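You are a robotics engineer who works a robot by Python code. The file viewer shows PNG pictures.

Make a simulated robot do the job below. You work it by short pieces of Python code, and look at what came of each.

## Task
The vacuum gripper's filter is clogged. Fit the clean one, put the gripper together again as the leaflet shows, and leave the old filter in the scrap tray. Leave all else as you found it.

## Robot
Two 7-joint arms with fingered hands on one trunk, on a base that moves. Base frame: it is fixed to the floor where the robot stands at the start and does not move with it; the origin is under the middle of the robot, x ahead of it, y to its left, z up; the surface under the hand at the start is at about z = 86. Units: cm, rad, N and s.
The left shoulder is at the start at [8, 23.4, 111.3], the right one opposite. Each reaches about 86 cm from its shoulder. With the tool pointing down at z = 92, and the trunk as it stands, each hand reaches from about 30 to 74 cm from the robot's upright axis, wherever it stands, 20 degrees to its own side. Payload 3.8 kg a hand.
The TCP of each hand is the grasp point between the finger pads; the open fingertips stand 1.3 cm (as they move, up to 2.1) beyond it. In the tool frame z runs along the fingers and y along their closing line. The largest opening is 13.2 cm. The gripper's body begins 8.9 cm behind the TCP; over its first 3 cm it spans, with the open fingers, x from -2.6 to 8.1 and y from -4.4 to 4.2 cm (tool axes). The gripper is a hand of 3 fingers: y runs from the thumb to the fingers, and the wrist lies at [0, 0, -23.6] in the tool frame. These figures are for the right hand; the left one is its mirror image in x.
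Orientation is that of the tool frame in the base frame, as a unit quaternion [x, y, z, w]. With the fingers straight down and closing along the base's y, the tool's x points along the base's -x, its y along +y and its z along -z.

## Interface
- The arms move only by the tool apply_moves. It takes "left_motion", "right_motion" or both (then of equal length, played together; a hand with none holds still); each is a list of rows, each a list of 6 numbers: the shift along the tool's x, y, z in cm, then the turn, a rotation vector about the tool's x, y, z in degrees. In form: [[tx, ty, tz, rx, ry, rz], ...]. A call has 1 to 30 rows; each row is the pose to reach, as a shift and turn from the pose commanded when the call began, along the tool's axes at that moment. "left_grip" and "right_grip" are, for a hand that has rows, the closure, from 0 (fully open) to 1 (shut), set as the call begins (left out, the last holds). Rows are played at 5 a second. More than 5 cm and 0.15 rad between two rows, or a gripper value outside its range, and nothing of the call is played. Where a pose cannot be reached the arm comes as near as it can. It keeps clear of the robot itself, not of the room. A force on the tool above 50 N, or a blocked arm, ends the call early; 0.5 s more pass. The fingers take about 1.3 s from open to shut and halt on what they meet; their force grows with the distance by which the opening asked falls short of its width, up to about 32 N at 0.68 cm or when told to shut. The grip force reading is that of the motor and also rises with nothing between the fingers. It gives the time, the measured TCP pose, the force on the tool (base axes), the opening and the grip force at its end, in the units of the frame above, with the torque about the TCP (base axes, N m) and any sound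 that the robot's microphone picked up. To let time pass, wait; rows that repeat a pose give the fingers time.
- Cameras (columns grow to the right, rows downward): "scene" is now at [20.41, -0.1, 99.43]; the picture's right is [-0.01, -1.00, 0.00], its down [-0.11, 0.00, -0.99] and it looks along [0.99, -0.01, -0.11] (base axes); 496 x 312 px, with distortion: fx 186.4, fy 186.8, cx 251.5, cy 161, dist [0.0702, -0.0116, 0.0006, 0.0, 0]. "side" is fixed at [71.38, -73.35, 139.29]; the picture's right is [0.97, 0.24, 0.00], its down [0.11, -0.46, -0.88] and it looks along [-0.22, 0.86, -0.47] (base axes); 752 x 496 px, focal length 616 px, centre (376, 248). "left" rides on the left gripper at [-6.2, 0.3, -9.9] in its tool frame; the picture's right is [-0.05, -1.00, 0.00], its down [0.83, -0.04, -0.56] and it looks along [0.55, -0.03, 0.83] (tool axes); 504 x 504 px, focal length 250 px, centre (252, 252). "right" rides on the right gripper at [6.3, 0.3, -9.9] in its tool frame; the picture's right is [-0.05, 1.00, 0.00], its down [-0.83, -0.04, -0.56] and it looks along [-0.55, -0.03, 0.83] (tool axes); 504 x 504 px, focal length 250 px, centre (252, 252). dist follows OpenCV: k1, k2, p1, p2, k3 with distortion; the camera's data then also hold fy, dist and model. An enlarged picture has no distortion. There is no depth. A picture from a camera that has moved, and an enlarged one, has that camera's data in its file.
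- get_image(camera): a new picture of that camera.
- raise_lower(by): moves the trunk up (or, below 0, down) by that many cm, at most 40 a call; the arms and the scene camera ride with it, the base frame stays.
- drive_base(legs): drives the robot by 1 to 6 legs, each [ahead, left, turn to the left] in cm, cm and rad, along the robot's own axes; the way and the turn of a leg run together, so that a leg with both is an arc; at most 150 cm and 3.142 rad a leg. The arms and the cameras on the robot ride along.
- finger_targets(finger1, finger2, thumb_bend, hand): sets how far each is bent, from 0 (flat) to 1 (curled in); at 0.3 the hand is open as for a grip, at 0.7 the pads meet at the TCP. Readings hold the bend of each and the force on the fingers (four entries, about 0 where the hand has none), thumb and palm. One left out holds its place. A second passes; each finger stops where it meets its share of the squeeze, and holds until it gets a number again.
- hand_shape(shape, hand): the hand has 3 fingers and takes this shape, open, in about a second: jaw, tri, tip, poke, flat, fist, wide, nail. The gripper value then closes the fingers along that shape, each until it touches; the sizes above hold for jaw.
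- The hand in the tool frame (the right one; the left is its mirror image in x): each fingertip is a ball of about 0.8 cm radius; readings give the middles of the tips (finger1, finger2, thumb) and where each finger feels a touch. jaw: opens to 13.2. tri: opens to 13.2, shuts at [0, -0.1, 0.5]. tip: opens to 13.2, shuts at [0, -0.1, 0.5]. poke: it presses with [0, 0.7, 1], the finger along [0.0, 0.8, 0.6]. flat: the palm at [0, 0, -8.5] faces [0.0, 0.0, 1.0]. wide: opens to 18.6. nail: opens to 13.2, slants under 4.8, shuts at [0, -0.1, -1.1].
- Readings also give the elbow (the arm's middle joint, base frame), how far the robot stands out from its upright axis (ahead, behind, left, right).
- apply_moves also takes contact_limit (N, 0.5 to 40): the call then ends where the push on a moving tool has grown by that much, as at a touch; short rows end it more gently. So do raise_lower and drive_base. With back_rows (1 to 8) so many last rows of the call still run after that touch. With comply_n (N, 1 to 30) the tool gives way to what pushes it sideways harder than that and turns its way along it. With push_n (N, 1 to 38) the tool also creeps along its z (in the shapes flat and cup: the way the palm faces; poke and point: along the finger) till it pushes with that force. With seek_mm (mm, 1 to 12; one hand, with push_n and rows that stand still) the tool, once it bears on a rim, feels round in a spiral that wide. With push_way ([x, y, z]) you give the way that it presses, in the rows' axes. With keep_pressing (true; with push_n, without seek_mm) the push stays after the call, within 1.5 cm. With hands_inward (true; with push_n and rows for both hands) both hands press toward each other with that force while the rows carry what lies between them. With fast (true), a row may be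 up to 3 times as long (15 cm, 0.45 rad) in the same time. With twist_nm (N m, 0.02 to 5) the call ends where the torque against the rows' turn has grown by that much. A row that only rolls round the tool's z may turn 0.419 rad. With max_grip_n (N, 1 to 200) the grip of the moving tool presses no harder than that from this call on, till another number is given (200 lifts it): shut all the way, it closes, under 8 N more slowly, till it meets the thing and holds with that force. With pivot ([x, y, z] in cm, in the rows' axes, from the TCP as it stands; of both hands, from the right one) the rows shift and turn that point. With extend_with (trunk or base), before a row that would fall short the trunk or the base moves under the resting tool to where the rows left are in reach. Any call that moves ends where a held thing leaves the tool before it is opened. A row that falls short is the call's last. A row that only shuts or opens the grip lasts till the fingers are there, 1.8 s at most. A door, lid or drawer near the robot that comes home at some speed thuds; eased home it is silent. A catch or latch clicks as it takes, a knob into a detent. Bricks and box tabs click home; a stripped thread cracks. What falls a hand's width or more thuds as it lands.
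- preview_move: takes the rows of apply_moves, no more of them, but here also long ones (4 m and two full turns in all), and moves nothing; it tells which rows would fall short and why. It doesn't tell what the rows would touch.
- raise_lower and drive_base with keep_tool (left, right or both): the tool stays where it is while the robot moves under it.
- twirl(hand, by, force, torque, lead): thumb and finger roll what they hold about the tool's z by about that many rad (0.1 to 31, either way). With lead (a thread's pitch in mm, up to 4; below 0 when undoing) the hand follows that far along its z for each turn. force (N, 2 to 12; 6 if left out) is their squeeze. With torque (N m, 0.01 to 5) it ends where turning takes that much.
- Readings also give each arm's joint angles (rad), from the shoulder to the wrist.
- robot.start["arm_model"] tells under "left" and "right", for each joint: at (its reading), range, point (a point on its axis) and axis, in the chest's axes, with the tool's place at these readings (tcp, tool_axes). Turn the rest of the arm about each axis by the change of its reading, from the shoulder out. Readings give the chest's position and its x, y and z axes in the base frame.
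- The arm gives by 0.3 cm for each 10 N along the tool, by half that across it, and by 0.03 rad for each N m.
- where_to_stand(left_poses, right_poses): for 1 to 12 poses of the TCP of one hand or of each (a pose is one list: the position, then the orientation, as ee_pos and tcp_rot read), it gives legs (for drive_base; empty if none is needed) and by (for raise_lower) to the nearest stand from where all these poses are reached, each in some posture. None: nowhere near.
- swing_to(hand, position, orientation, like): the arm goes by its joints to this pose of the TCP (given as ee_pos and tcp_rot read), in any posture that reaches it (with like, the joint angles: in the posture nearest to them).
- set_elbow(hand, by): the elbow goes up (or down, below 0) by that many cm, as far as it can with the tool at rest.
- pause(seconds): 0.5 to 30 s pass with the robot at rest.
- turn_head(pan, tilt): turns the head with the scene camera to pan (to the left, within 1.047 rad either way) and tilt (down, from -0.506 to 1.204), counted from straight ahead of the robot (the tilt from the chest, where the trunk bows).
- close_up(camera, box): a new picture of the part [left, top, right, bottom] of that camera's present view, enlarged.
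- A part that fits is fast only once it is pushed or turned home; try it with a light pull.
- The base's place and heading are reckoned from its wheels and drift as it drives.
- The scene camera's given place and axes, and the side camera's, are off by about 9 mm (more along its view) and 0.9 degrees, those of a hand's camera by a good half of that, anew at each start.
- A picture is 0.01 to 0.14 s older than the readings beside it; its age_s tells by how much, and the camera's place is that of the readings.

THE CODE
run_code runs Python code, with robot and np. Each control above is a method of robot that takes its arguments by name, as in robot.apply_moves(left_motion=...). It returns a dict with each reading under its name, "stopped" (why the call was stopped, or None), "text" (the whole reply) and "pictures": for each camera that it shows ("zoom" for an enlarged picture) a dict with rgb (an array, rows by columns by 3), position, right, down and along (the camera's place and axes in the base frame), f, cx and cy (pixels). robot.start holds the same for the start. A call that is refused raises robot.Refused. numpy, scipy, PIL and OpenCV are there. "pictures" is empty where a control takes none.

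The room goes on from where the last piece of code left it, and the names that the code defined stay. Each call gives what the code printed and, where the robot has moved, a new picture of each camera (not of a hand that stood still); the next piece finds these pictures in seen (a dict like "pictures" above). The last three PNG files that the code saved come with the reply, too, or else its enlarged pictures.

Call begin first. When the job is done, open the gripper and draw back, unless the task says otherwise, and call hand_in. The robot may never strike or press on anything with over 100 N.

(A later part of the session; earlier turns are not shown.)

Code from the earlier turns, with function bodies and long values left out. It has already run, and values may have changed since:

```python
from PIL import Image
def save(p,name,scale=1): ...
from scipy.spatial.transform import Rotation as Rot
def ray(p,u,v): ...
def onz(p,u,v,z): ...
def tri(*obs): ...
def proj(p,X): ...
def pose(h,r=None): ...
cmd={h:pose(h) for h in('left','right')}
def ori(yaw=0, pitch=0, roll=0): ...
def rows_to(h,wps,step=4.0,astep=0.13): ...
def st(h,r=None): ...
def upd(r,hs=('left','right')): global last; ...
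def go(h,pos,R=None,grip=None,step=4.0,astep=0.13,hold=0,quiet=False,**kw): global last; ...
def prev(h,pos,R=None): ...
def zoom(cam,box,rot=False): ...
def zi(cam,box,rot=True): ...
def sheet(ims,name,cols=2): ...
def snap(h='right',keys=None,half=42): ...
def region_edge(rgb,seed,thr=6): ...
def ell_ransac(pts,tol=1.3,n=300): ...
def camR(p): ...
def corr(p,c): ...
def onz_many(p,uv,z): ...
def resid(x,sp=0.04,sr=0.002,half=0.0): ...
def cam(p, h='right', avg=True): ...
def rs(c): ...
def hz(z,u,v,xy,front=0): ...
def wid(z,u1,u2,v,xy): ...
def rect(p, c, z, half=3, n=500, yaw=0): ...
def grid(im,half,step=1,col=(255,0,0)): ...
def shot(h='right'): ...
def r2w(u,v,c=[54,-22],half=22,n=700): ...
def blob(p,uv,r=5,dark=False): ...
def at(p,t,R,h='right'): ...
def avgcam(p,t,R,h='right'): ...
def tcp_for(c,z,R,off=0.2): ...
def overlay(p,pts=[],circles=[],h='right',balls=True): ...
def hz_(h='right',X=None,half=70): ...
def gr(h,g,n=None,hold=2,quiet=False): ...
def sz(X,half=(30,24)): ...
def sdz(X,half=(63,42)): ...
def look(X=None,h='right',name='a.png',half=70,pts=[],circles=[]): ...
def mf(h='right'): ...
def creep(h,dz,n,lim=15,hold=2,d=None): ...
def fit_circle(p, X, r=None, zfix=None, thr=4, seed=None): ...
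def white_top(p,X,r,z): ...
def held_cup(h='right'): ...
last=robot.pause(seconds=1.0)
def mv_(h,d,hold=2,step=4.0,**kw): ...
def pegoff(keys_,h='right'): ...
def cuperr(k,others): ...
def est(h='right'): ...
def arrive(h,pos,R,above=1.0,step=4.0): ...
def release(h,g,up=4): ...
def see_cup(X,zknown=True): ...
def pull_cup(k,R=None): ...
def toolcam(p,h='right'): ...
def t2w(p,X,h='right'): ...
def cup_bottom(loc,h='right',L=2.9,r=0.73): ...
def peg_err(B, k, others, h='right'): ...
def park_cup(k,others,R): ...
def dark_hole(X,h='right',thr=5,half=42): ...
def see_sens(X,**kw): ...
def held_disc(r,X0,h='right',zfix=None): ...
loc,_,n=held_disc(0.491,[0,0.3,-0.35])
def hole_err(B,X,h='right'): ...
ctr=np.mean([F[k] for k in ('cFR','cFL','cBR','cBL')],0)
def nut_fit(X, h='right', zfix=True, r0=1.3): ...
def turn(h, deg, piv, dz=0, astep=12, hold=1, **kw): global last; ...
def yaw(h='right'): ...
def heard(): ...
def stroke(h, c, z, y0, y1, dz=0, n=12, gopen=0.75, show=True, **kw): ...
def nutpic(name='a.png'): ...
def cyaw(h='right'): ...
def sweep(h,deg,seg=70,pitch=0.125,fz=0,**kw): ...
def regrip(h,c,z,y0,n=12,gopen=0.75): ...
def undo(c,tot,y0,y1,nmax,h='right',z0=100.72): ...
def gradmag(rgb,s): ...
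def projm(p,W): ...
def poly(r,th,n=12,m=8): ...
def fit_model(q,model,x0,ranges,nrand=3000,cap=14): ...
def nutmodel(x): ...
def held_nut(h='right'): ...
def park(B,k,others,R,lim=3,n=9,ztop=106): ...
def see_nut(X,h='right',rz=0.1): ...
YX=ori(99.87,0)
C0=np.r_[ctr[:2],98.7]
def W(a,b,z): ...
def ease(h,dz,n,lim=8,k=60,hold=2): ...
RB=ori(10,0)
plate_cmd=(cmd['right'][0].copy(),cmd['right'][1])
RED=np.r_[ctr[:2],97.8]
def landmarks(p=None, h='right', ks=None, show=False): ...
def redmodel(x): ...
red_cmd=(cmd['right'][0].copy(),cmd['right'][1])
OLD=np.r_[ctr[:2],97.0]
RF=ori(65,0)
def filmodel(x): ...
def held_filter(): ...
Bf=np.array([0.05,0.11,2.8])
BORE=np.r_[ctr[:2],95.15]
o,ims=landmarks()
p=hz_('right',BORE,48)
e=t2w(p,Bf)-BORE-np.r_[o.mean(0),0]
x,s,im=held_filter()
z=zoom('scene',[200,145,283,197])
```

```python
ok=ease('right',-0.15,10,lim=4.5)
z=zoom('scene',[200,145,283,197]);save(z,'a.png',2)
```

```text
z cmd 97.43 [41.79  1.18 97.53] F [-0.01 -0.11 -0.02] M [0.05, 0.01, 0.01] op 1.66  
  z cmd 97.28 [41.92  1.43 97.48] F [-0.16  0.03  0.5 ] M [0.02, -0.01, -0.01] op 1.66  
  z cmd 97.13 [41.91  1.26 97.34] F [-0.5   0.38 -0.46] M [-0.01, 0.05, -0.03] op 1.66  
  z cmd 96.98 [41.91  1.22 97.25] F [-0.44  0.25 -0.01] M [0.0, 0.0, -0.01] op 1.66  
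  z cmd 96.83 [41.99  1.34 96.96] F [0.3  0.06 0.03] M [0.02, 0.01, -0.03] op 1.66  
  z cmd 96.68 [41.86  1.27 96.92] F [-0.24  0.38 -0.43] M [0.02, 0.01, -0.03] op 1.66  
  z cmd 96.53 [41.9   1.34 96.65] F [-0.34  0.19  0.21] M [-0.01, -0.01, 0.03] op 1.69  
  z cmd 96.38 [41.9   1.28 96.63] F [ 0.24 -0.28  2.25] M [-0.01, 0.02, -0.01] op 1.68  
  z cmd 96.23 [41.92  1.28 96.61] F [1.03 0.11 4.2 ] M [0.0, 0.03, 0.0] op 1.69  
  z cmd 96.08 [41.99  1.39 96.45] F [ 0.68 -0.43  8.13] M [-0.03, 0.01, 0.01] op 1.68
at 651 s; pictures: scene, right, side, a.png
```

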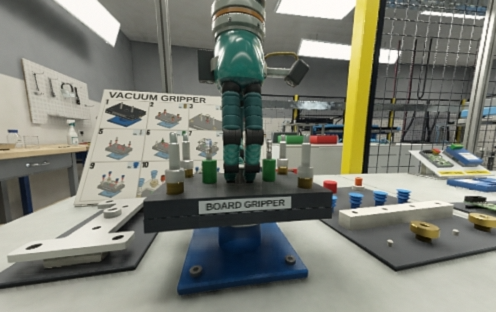

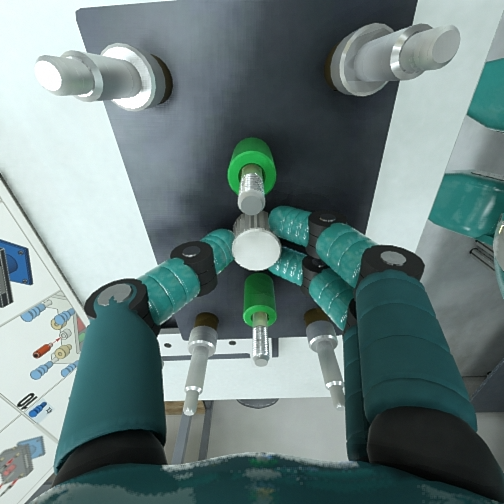

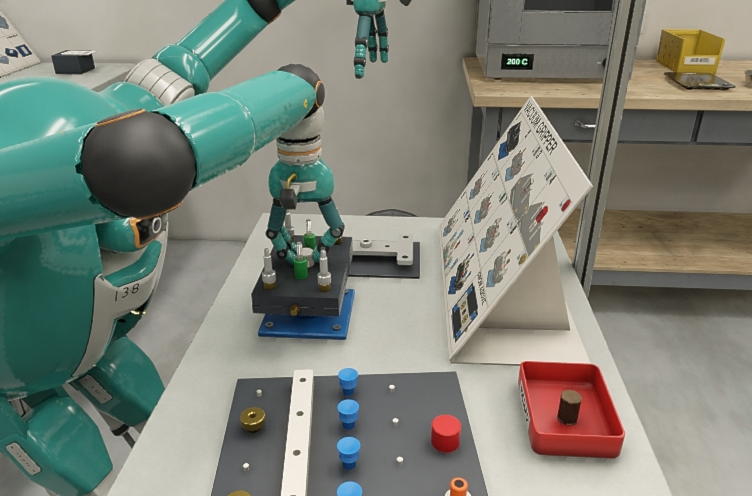

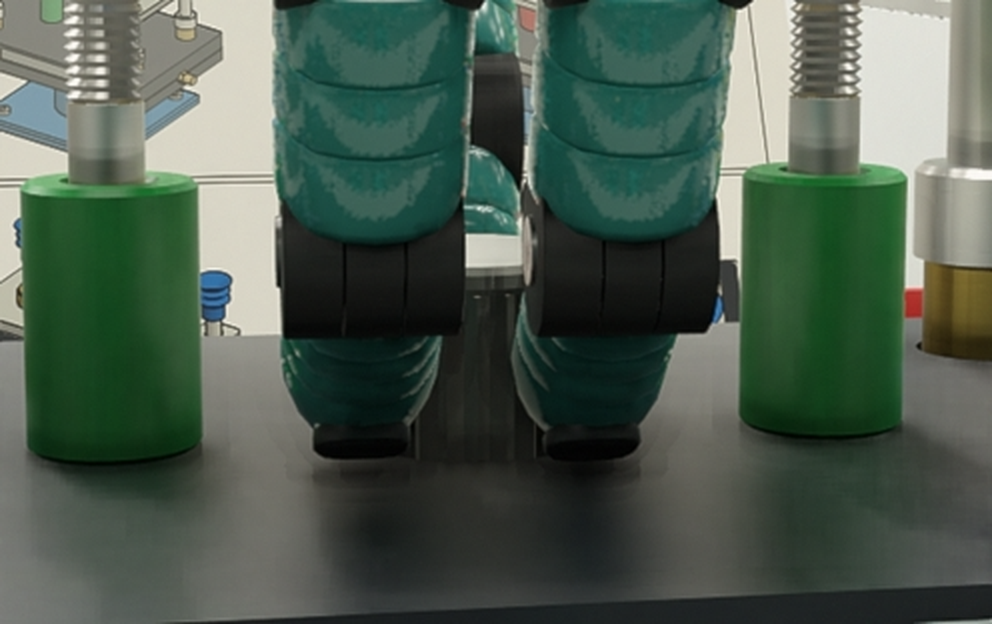

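```python
mv_('right',[0,0,0.4]); print(mf())
release('right',0.72,5)
z=zoom('scene',[190,125,290,205]);save(z,'a.png',2)
o,ims=landmarks()
p=hz_('right',OLD,42); print(fit_circle(p,OLD,r=1.1,zfix=97.0,thr=2.5))
```

```text
[-0.38  0.15  1.1 ]
released: open 3.74 F [-0.12  0.07  0.34]
    R [-0.07 -0.01] 7.6
    L [-0.08  0.02] 7.4
(array([41.82,  1.17, 97.  ]), np.float64(1.131128399318667), 68)
at 656 s; pictures: scene, right, side, a.png
```

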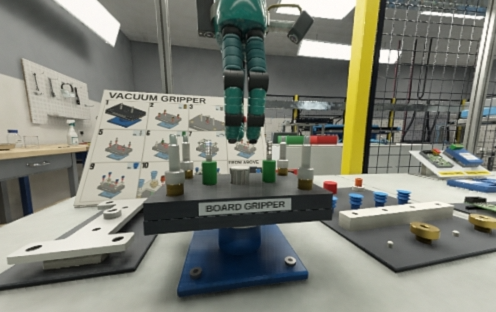

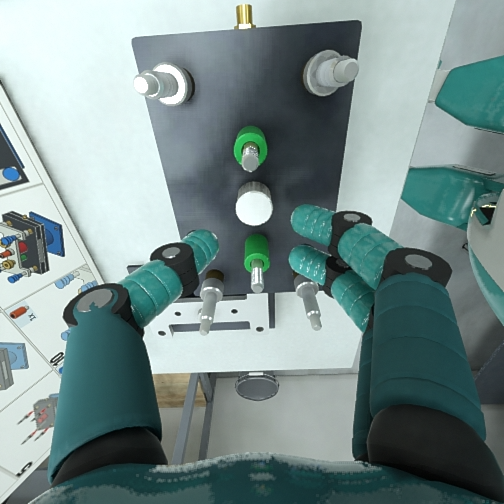

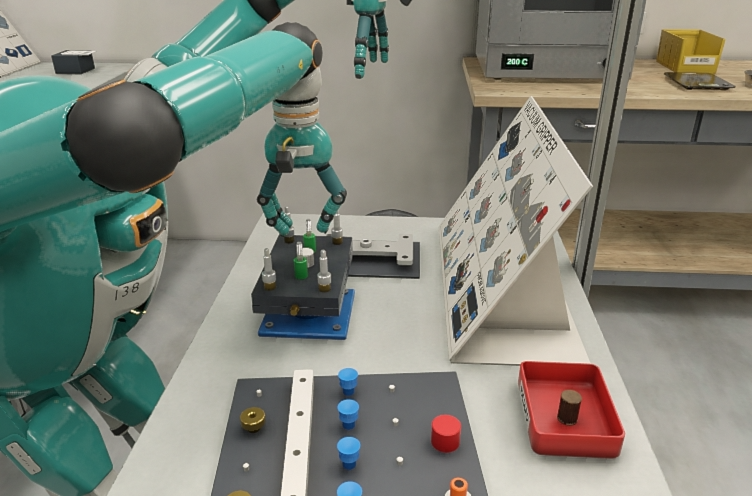

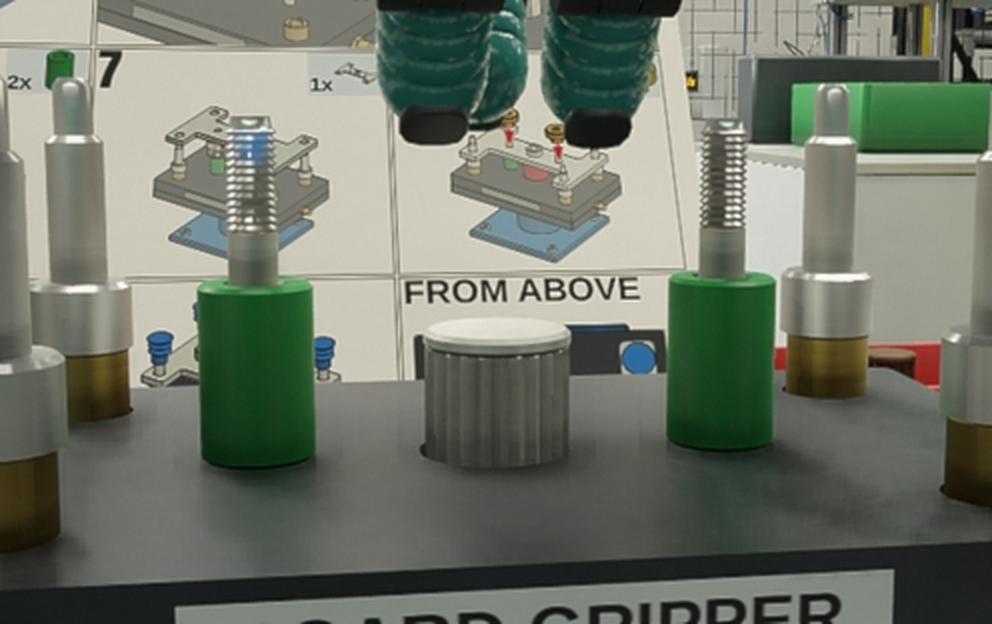

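```python
mv_('right',[0,0,5],hold=0)
R=red_cmd[1]
go('right',[58,-16,105],R,grip=0.66,quiet=True)
go('right',[*red_cmd[0][:2],98],R,quiet=True)
arrive('right',[*red_cmd[0][:2],93],R)
RC=np.array([66.1,-20.7,89.4])
p=hz_('right',RC,55); c,r,n=fit_circle(p,RC,r=1.53,zfix=89.4,thr=3); print(c,r,n)
e=tcp_for(c,0,R,0.12)-est(); print(e[:2])
assert n>50 and np.linalg.norm(e[:2])<0.6
mv_('right',[e[0]*0.8,e[1]*0.8,88.85-93],step=0.8,hold=2); st('right')
gr('right',1.0,14,hold=8); print(mf())
mv_('right',[0,0,3],step=0.6,hold=1)
loc,_,n=held_disc(1.545,[0,0.15,-0.45]); print(loc,n)
go('right',[58,-15,106.5],R,quiet=True)
go('right',[*C0[:2],106.5],YX,quiet=True)
Br=loc+[0,0,2.68]; FT=np.r_[ctr[:2]+[0,-0.02],97.05]
arrive('right',FT-YX.apply(Br)+[0,0,1.5],YX)
def stud_err(B,X):
    o,ims=landmarks(); p=hz_('right',X,48); e=t2w(p,B)-X-np.r_[o.mean(0),0]; print('  err',e); return e
e=stud_err(Br,FT); mv_('right',[-e[0]*0.8,-e[1]*0.8,0.7-e[2]],step=1)
e=stud_err(Br,FT); mv_('right',[-e[0]*0.8,-e[1]*0.8,0.35-e[2]],step=1)
e=stud_err(Br,FT)
z=zoom('scene',[200,138,283,190]);save(z,'a.png',3)
```

```text
[ 66.  -20.7  89.4] 2.307372688746232 15
[-0.53  0.2 ]
Traceback (most recent call last):
  File "code64", line 10, in <module>
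    assert n>50 and np.linalg.norm(e[:2])<0.6
           ^^^^^^^^^^^^^^^^^^^^^^^^^^^^^^^^^^
AssertionError
at 661 s; pictures: scene, right, side, 1063_zoom.png
```

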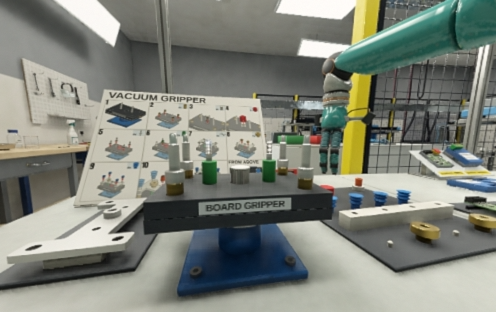

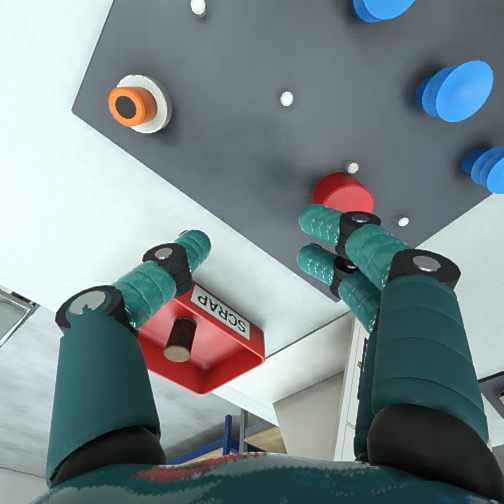

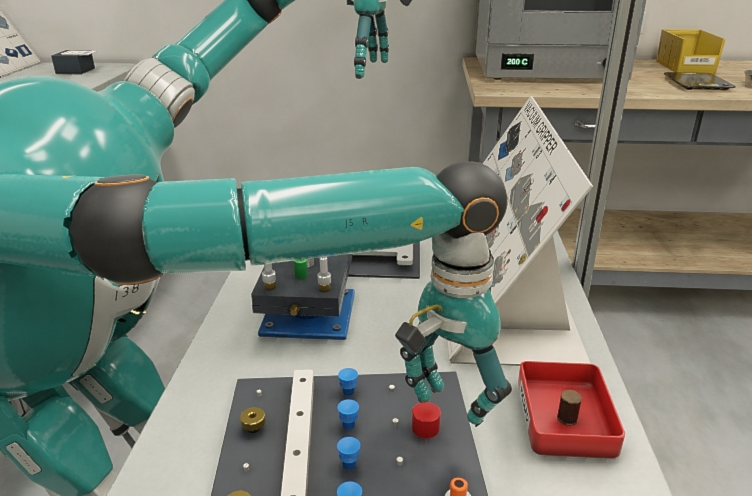

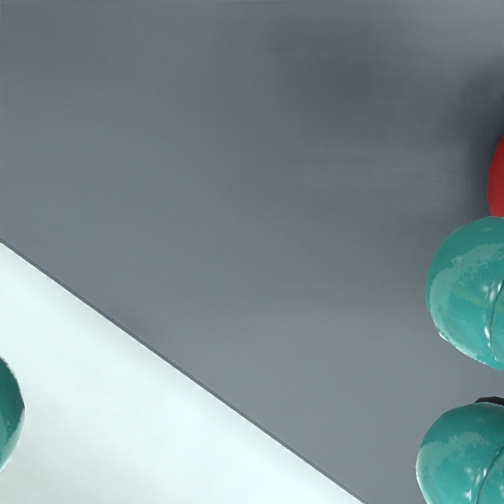

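```python
st('right'); print(heard())
mv_('right',[0,0,4],step=1.5,hold=0)
go('right',[63.5,-18.5,97],R,hold=2)
p=shot(); 
Image.fromarray(grid(rect(p,[63,-19],89.4,8,800),8,1)).save('a.png')
z=zoom('scene',[150,115,335,215]);save(z,'b.png',2)
```

```text
right t=660.9 pos [ 66.58 -20.87  93.31] ypr [59.85  0.1   0.06] F [0.0, 0.4, -0.5] M [-0.01, -0.01, -0.02] open 4.52 gf 0.0 stop: None
[]
right t=662.8 pos [ 63.9  -18.49  97.15] ypr [59.75  0.1   0.06] F [0.4, -0.5, 0.2] M [0.02, 0.0, -0.02] open 4.51 gf 0.1 stop: None
at 663 s; pictures: scene, right, side, a.png, b.png
```

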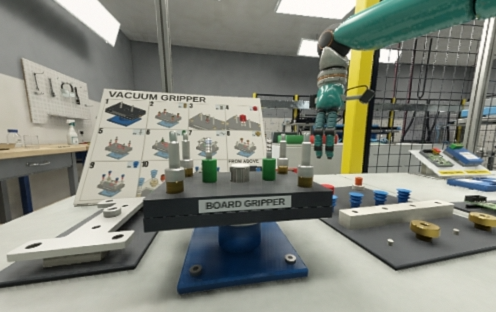

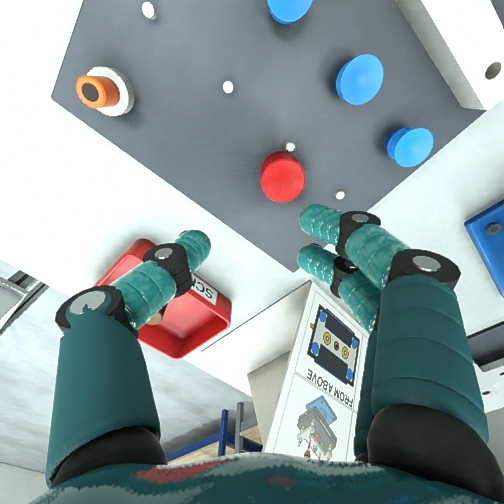

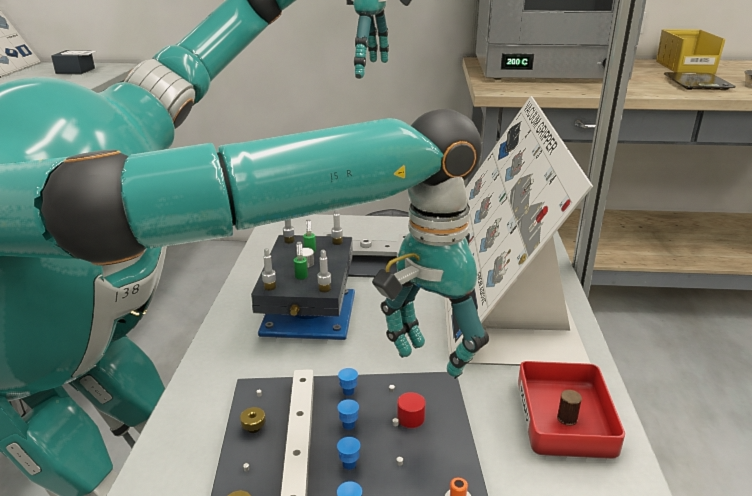

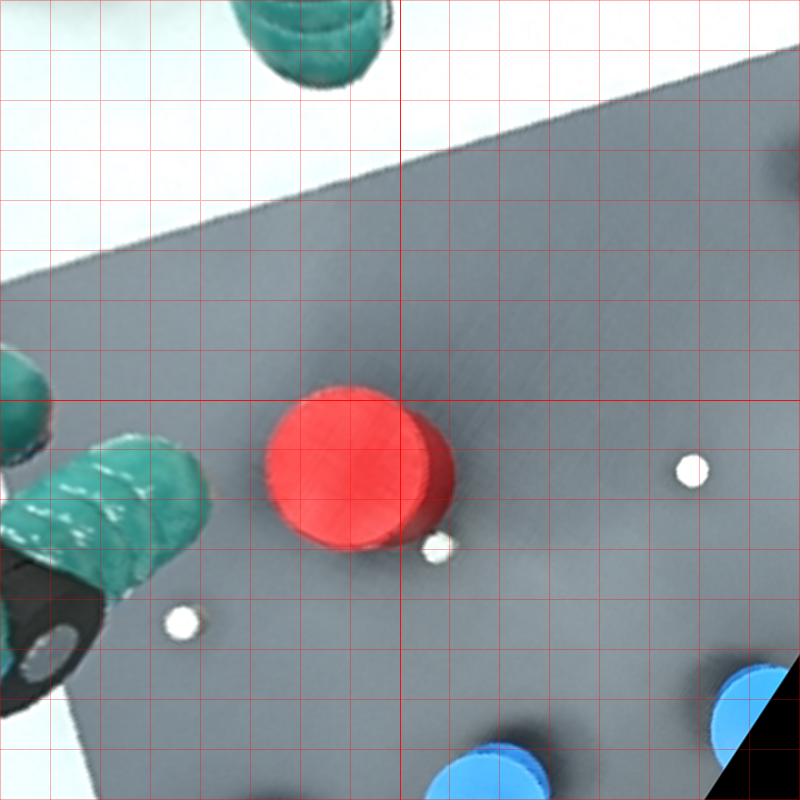

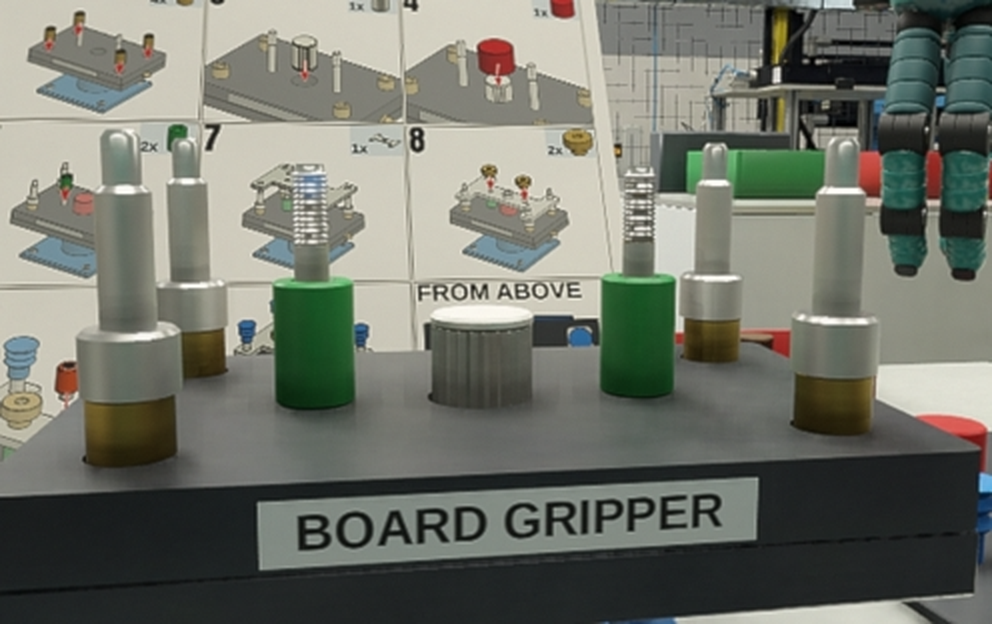

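```python
RC=np.array([61.65,-17.95,89.4])
for i in range(4):
    p=hz_('right',RC,42); c,r,n=fit_circle(p,RC,r=1.53,zfix=89.4,thr=3); print(last['time'],c,r,n); RC=c
    last=robot.pause(seconds=1.5); print(heard())
overlay(p,[c],[(c,r)],balls=False).save('a.png')
```

```text
662.8 [ 61.62 -17.87  89.4 ] 1.529350514032115 59
[]
664.3 [ 61.65 -17.85  89.4 ] 1.5474999551703084 66
[]
665.8 [ 61.63 -17.87  89.4 ] 1.5301576085803568 63
[]
667.3 [ 61.64 -17.87  89.4 ] 1.5293485779045144 61
[]
at 669 s; pictures: scene, side, a.png
```

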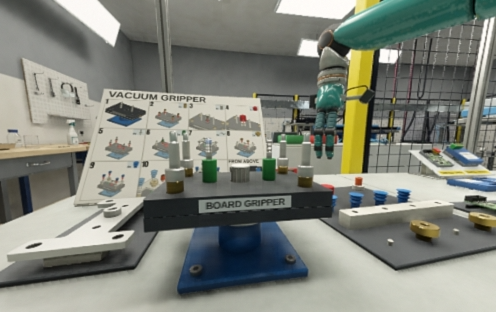

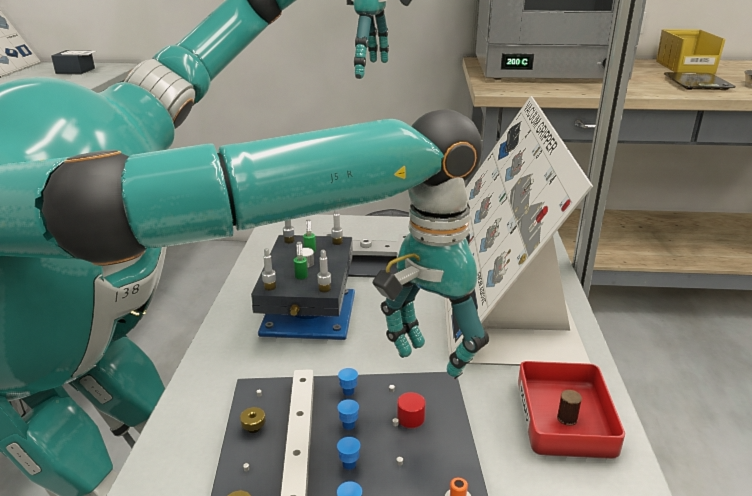

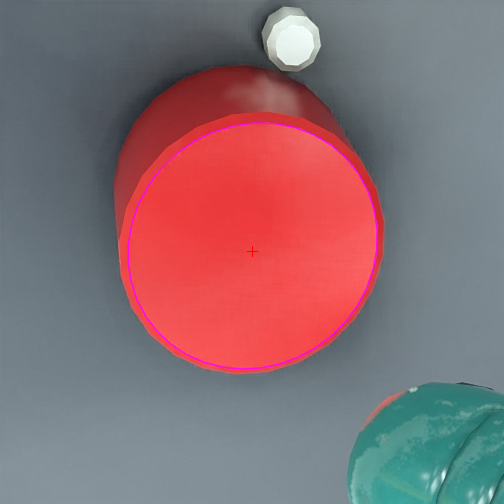

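```python
R=ori(45,0)
arrive('right',tcp_for(RC,93,R,0.12),R)
p=hz_('right',RC,55); c,r,n=fit_circle(p,RC,r=1.53,zfix=89.4,thr=3); print(c,r,n)
e=tcp_for(c,0,R,0.12)-est(); print(e[:2])
assert n>45 and abs(r-1.54)<0.08 and np.linalg.norm(e[:2])<0.6
mv_('right',[e[0]*0.8,e[1]*0.8,90.9-93],step=0.8,hold=1)
loc,_,n=held_disc(1.545,[0,0.15,1.6]); print(loc,n)
assert np.hypot(loc[0],loc[1]-0.12)<0.4
mv_('right',[0,0,88.85-90.9],step=0.7,hold=2); st('right')
gr('right',1.0,14,hold=8); print(mf())
mv_('right',[0,0,3],step=0.6,hold=1)
loc,_,n=held_disc(1.545,[0,0.15,-0.45]); print(loc,n)
look();
```

```text
[ 61.68 -17.87  89.4 ] 1.5472370350201659 82
[-0.16 -0.18]
[0.04 0.2  1.63] 77
right t=672.8 pos [ 61.8  -18.14  88.76] ypr [45.03  0.15 -0.06] F [-0.4, 0.0, 0.0] M [0.0, -0.02, -0.05] open 4.51 gf 0.0 stop: None
right t=675.8 pos [ 61.8  -18.13  88.8 ] ypr [45.03  0.19 -0.17] F [-0.1, 0.4, 0.0] M [0.04, 0.04, -0.04] open 2.48 gf 13.6 stop: None
   tips [[1.15, 1.89, 0.5], [-1.21, 1.95, 0.5], [0.03, -2.1, 0.34]] [6.2, 6.0, 0.0, 0.0, 11.9, 0.1]
[0.1  0.08 0.  ]
[-0.07  0.14 -0.46] 85
at 677 s; pictures: scene, right, side, a.png
```

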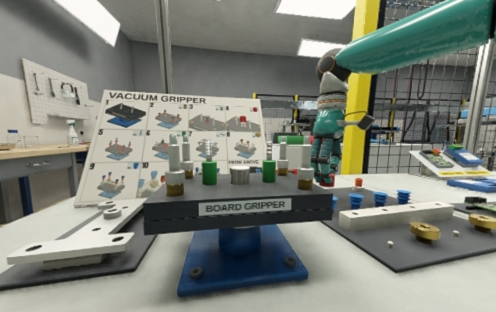

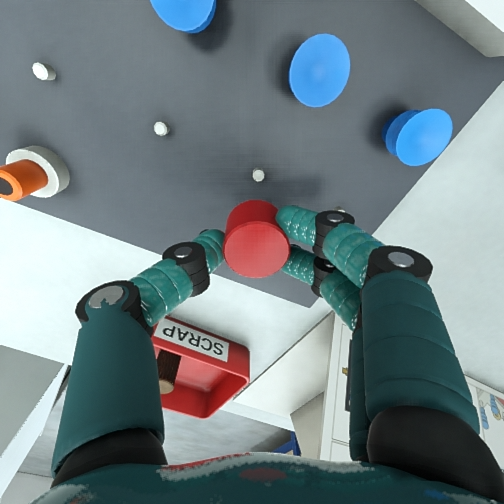

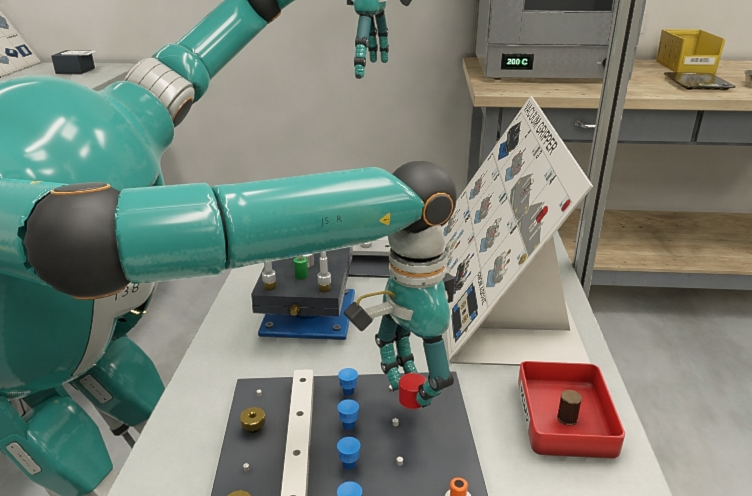

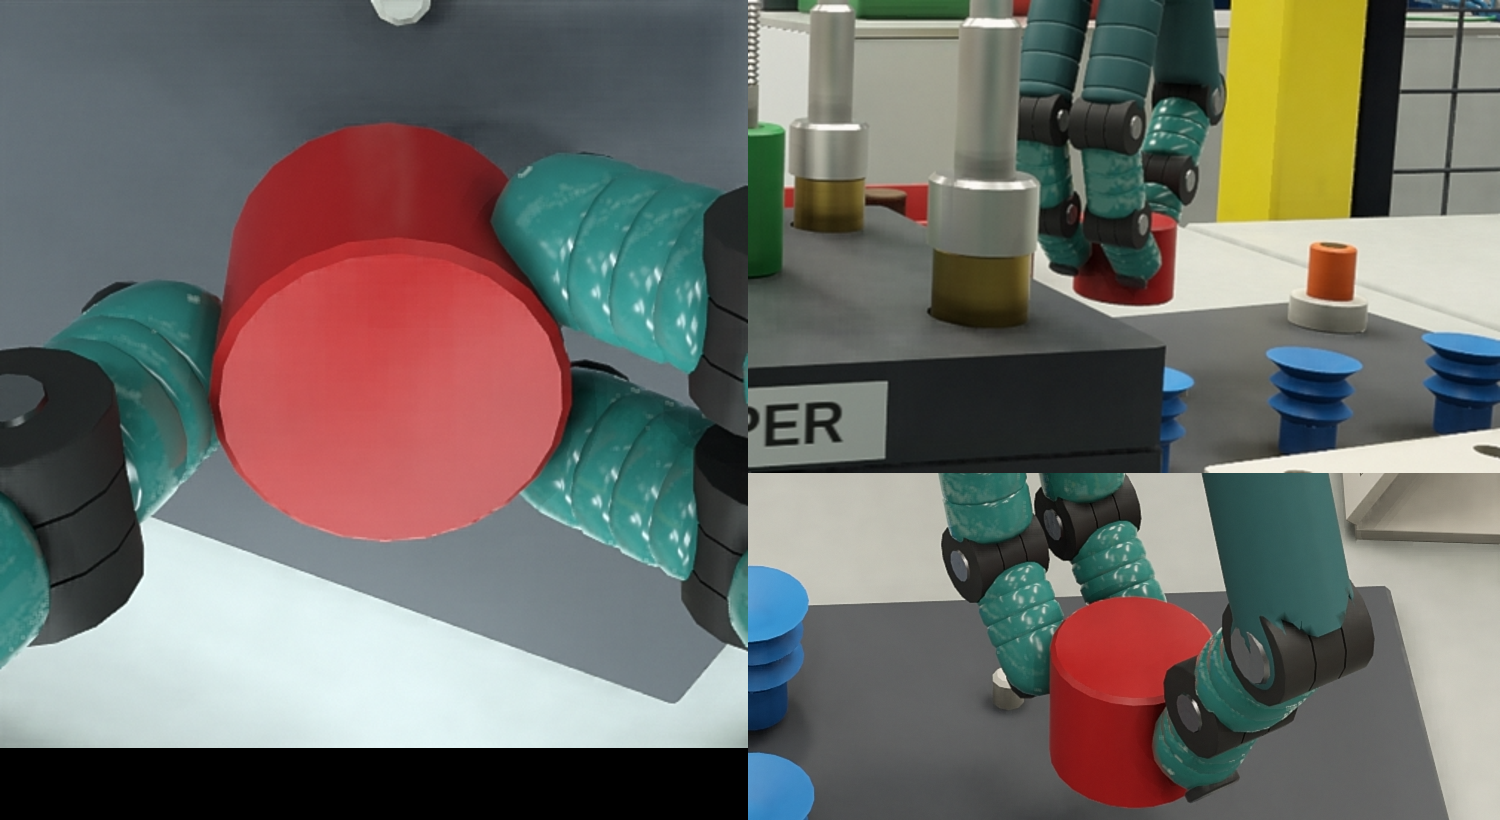

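```python
go('right',[58,-15,106.5],R,quiet=True)
go('right',[*C0[:2],106.5],YX,quiet=True)
loc,_,n=held_disc(1.545,[0,0.15,-0.45]); print(loc,n)
Br=loc+[0,0,2.68]; FT=np.r_[ctr[:2]+[0,-0.02],97.05]
arrive('right',FT-YX.apply(Br)+[0,0,1.5],YX)
def stud_err(B,X):
    o,ims=landmarks(); p=hz_('right',X,48); e=t2w(p,B)-X-np.r_[o.mean(0),0]; print('  err',e); return e
e=stud_err(Br,FT); mv_('right',[-e[0]*0.8,-e[1]*0.8,0.7-e[2]],step=1)
e=stud_err(Br,FT); mv_('right',[-e[0]*0.8,-e[1]*0.8,0.35-e[2]],step=1)
e=stud_err(Br,FT)
z=zoom('scene',[200,138,283,190]);save(z,'a.png',3)
```

```text
[-0.11  0.13 -0.42] 78
    R [-0.01  0.  ] 8.0
    L [-0.01  0.01] 8.0
  err [0.21 0.09 1.66]
    R [-0.1   0.01] 7.8
    L [-0.11  0.06] 8.0
  err [ 0.12 -0.03  0.72]
    R [-0.08  0.03] 7.7
    L [-0.09  0.04] 8.0
  err [ 0.02 -0.01  0.28]
at 684 s; pictures: scene, right, side, a.png
```

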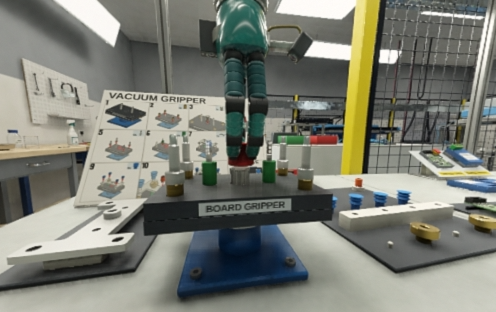

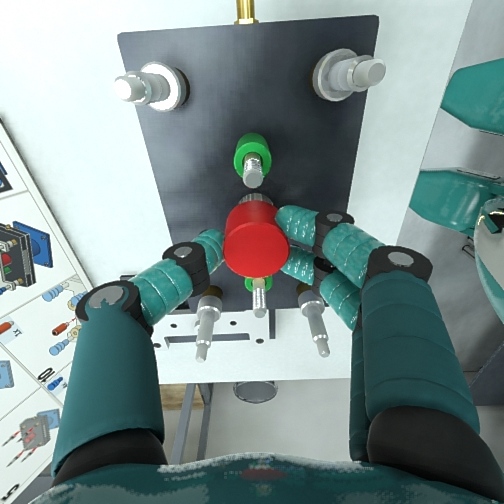

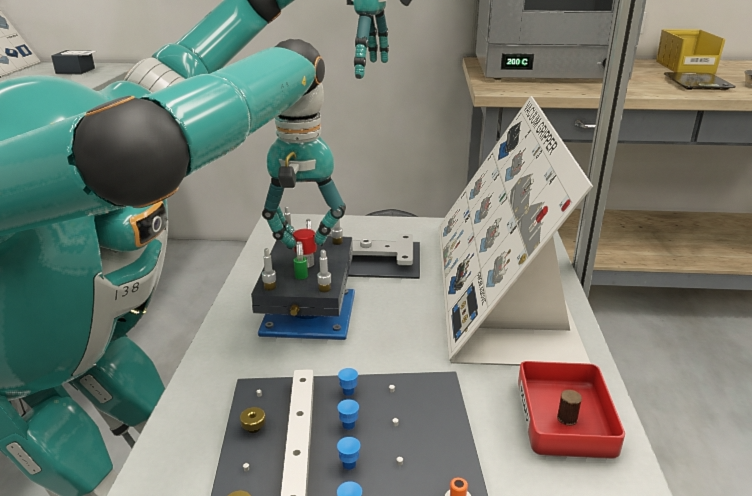

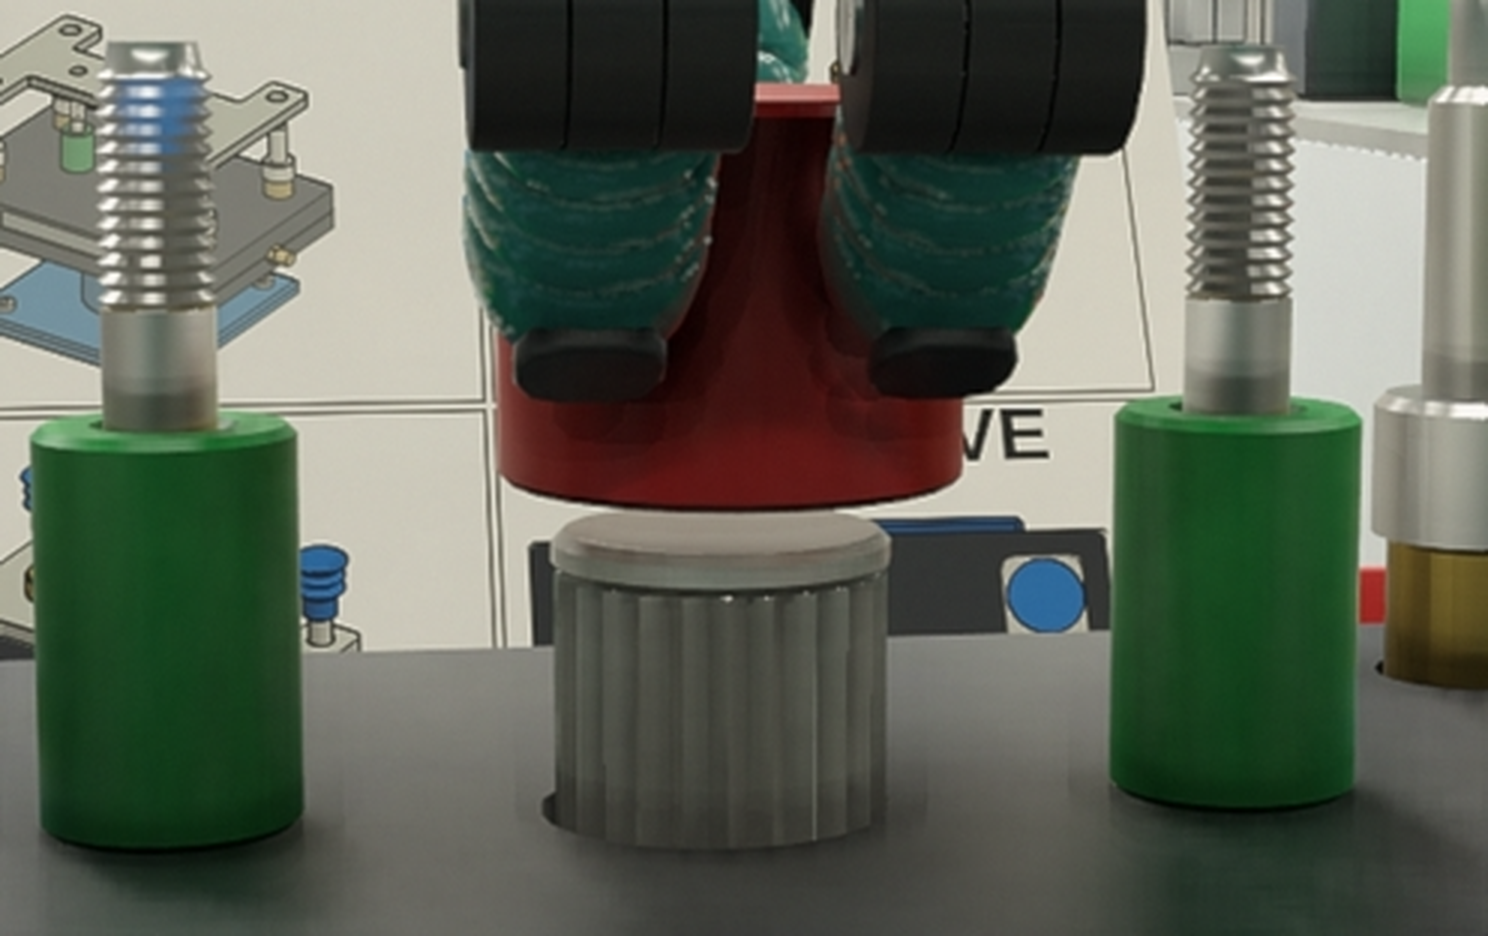

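```python
mv_('right',[-0.02,0.07,0])
ok=ease('right',-0.15,5,lim=3.5)
if ok: ok=ease('right',-0.3,4,lim=3.5)
if ok: ok=ease('right',-0.15,7,lim=3.5)
z=zoom('scene',[200,138,283,190]);save(z,'a.png',2)
```

```text
z cmd 99.33 [41.92  1.   99.4 ] F [ 0.29 -0.14 -0.45] M [-0.05, -0.03, -0.01] op 2.48  
  z cmd 99.18 [41.95  1.07 99.27] F [ 0.3  -0.01 -0.25] M [0.0, -0.02, -0.01] op 2.48  
  z cmd 99.03 [41.83  1.11 99.19] F [-0.08  0.33 -0.12] M [0.0, 0.02, -0.03] op 2.48  
  z cmd 98.88 [41.82  1.16 98.94] F [ 0.4  -0.1   0.17] M [-0.01, 0.03, -0.02] op 2.48  
  z cmd 98.73 [41.87  1.02 98.79] F [ 0.45 -0.16 -0.14] M [0.01, 0.03, 0.03] op 2.48  
  z cmd 98.43 [41.87  1.12 98.45] F [-0.12 -0.19  0.02] M [0.0, 0.01, 0.03] op 2.48  
  z cmd 98.13 [41.88  1.21 98.12] F [ 0.47  0.06 -0.55] M [0.01, -0.02, 0.02] op 2.49  
  z cmd 97.83 [41.9   1.13 97.83] F [ 0.09 -0.28  0.  ] M [0.02, 0.0, -0.05] op 2.54  
  z cmd 97.53 [41.88  1.2  97.47] F [-0.14  0.13 -0.31] M [0.01, -0.01, 0.03] op 2.54  
  z cmd 97.38 [41.96  1.18 97.63] F [-0.14 -0.11  0.01] M [0.0, -0.03, 0.01] op 2.54  
  z cmd 97.23 [41.92  1.19 97.22] F [-0.36  0.07  0.04] M [0.0, -0.01, 0.0] op 2.54  
  z cmd 97.08 [41.9   1.13 97.13] F [ 0.05 -0.36  1.62] M [0.0, -0.03, 0.03] op 2.55  
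  z cmd 96.93 [41.9   1.12 97.1 ] F [0.29 0.91 4.34] M [0.04, -0.02, 0.03] op 2.51
at 694 s; pictures: scene, right, side, a.png
```

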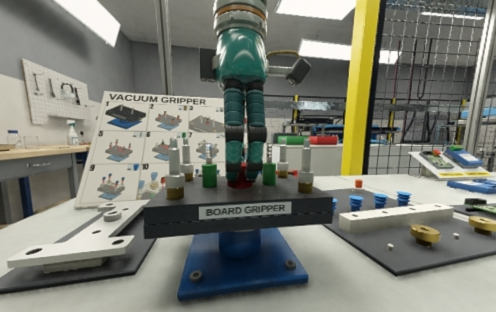

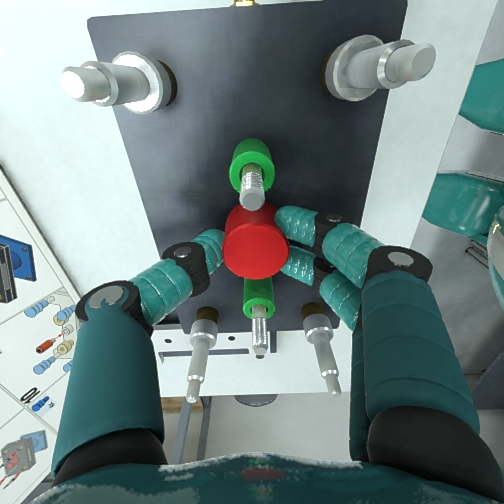

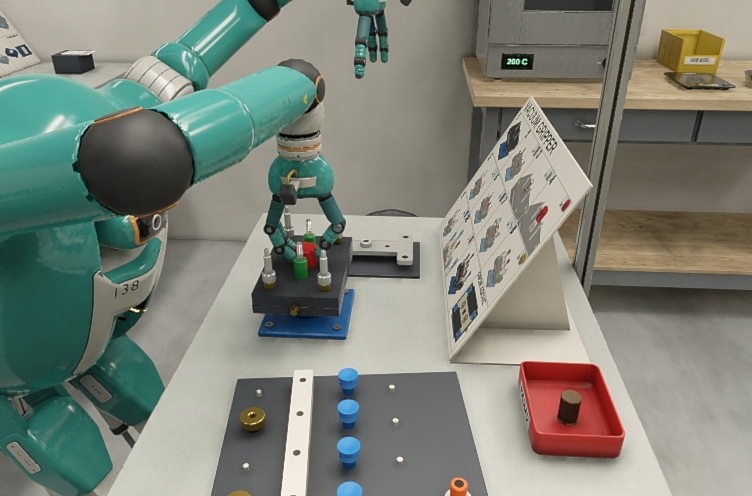

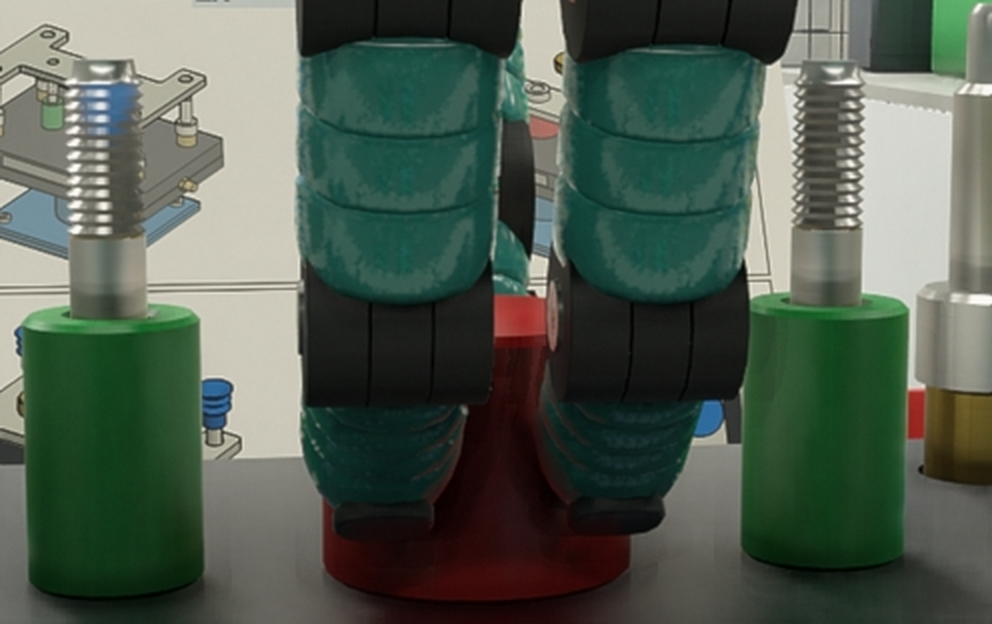

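```python
mv_('right',[0,0,0.15]); release('right',0.68,5.2)
o,ims=landmarks(); p=hz_('right',RED,48); print(fit_circle(p,RED,r=1.5,zfix=97.8,thr=3))
z=zoom('scene',[150,115,335,215]);save(z,'b.png',2)
mv_('right',[0,0,4.5],hold=0)
go('right',[44,18,107],None,grip=0.56,quiet=True)
go('right',[*plate_cmd[0][:2],105],RB,quiet=True)
arrive('right',[*plate_cmd[0][:2],93.5],RB)
# plate model: long axis = local x, top face z=0
def seg(a,b,n): return np.linspace(np.r_[a,0.],np.r_[b,0.],n)
PM=np.concatenate([poly(0.55,0,24,1)+[sx*6.96,sy*3.78,0] for sx in(-1,1) for sy in(-1,1)]+[poly(0.435,0,24,1)+[sx*3.75,0,0] for sx in(-1,1)]+[seg([sx*2.6,sy*2.0],[sx*5.2,sy*2.0],10) for sx in(-1,1) for sy in(-1,1)]+[seg([sx*5.63,sy*2.5],[sx*5.63,sy*4.5],8) for sx in(-1,1) for sy in(-1,1)])
def plate_world(x): return Rot.from_euler('z',x[2]).apply(PM)+[x[0],x[1],x[3]]
p=shot()
x,s,im=fit_model(p,plate_world,[46.1,20.3,np.radians(10),88.75],[0.4,0.4,0.03,0.2],3000,cap=20); print(x,np.degrees(x[2]),s)
im.resize((1008,1008)).save('a.png'); xp=x
print(est(),cmd['right'][0])
```

```text
released: open 4.22 F [-0.03  0.22  0.81]
    R [-0.12  0.  ] 7.9
    L [-0.12  0.06] 7.1
(array([41.83,  1.15, 97.8 ]), np.float64(1.5601904759577594), 66)
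[46.04 20.24  0.18 88.69] 10.399332680526605 20.0
[46.3  20.32 93.49] [46.11 20.27 93.5 ]
at 705 s; pictures: scene, right, side, b.png, a.png
```

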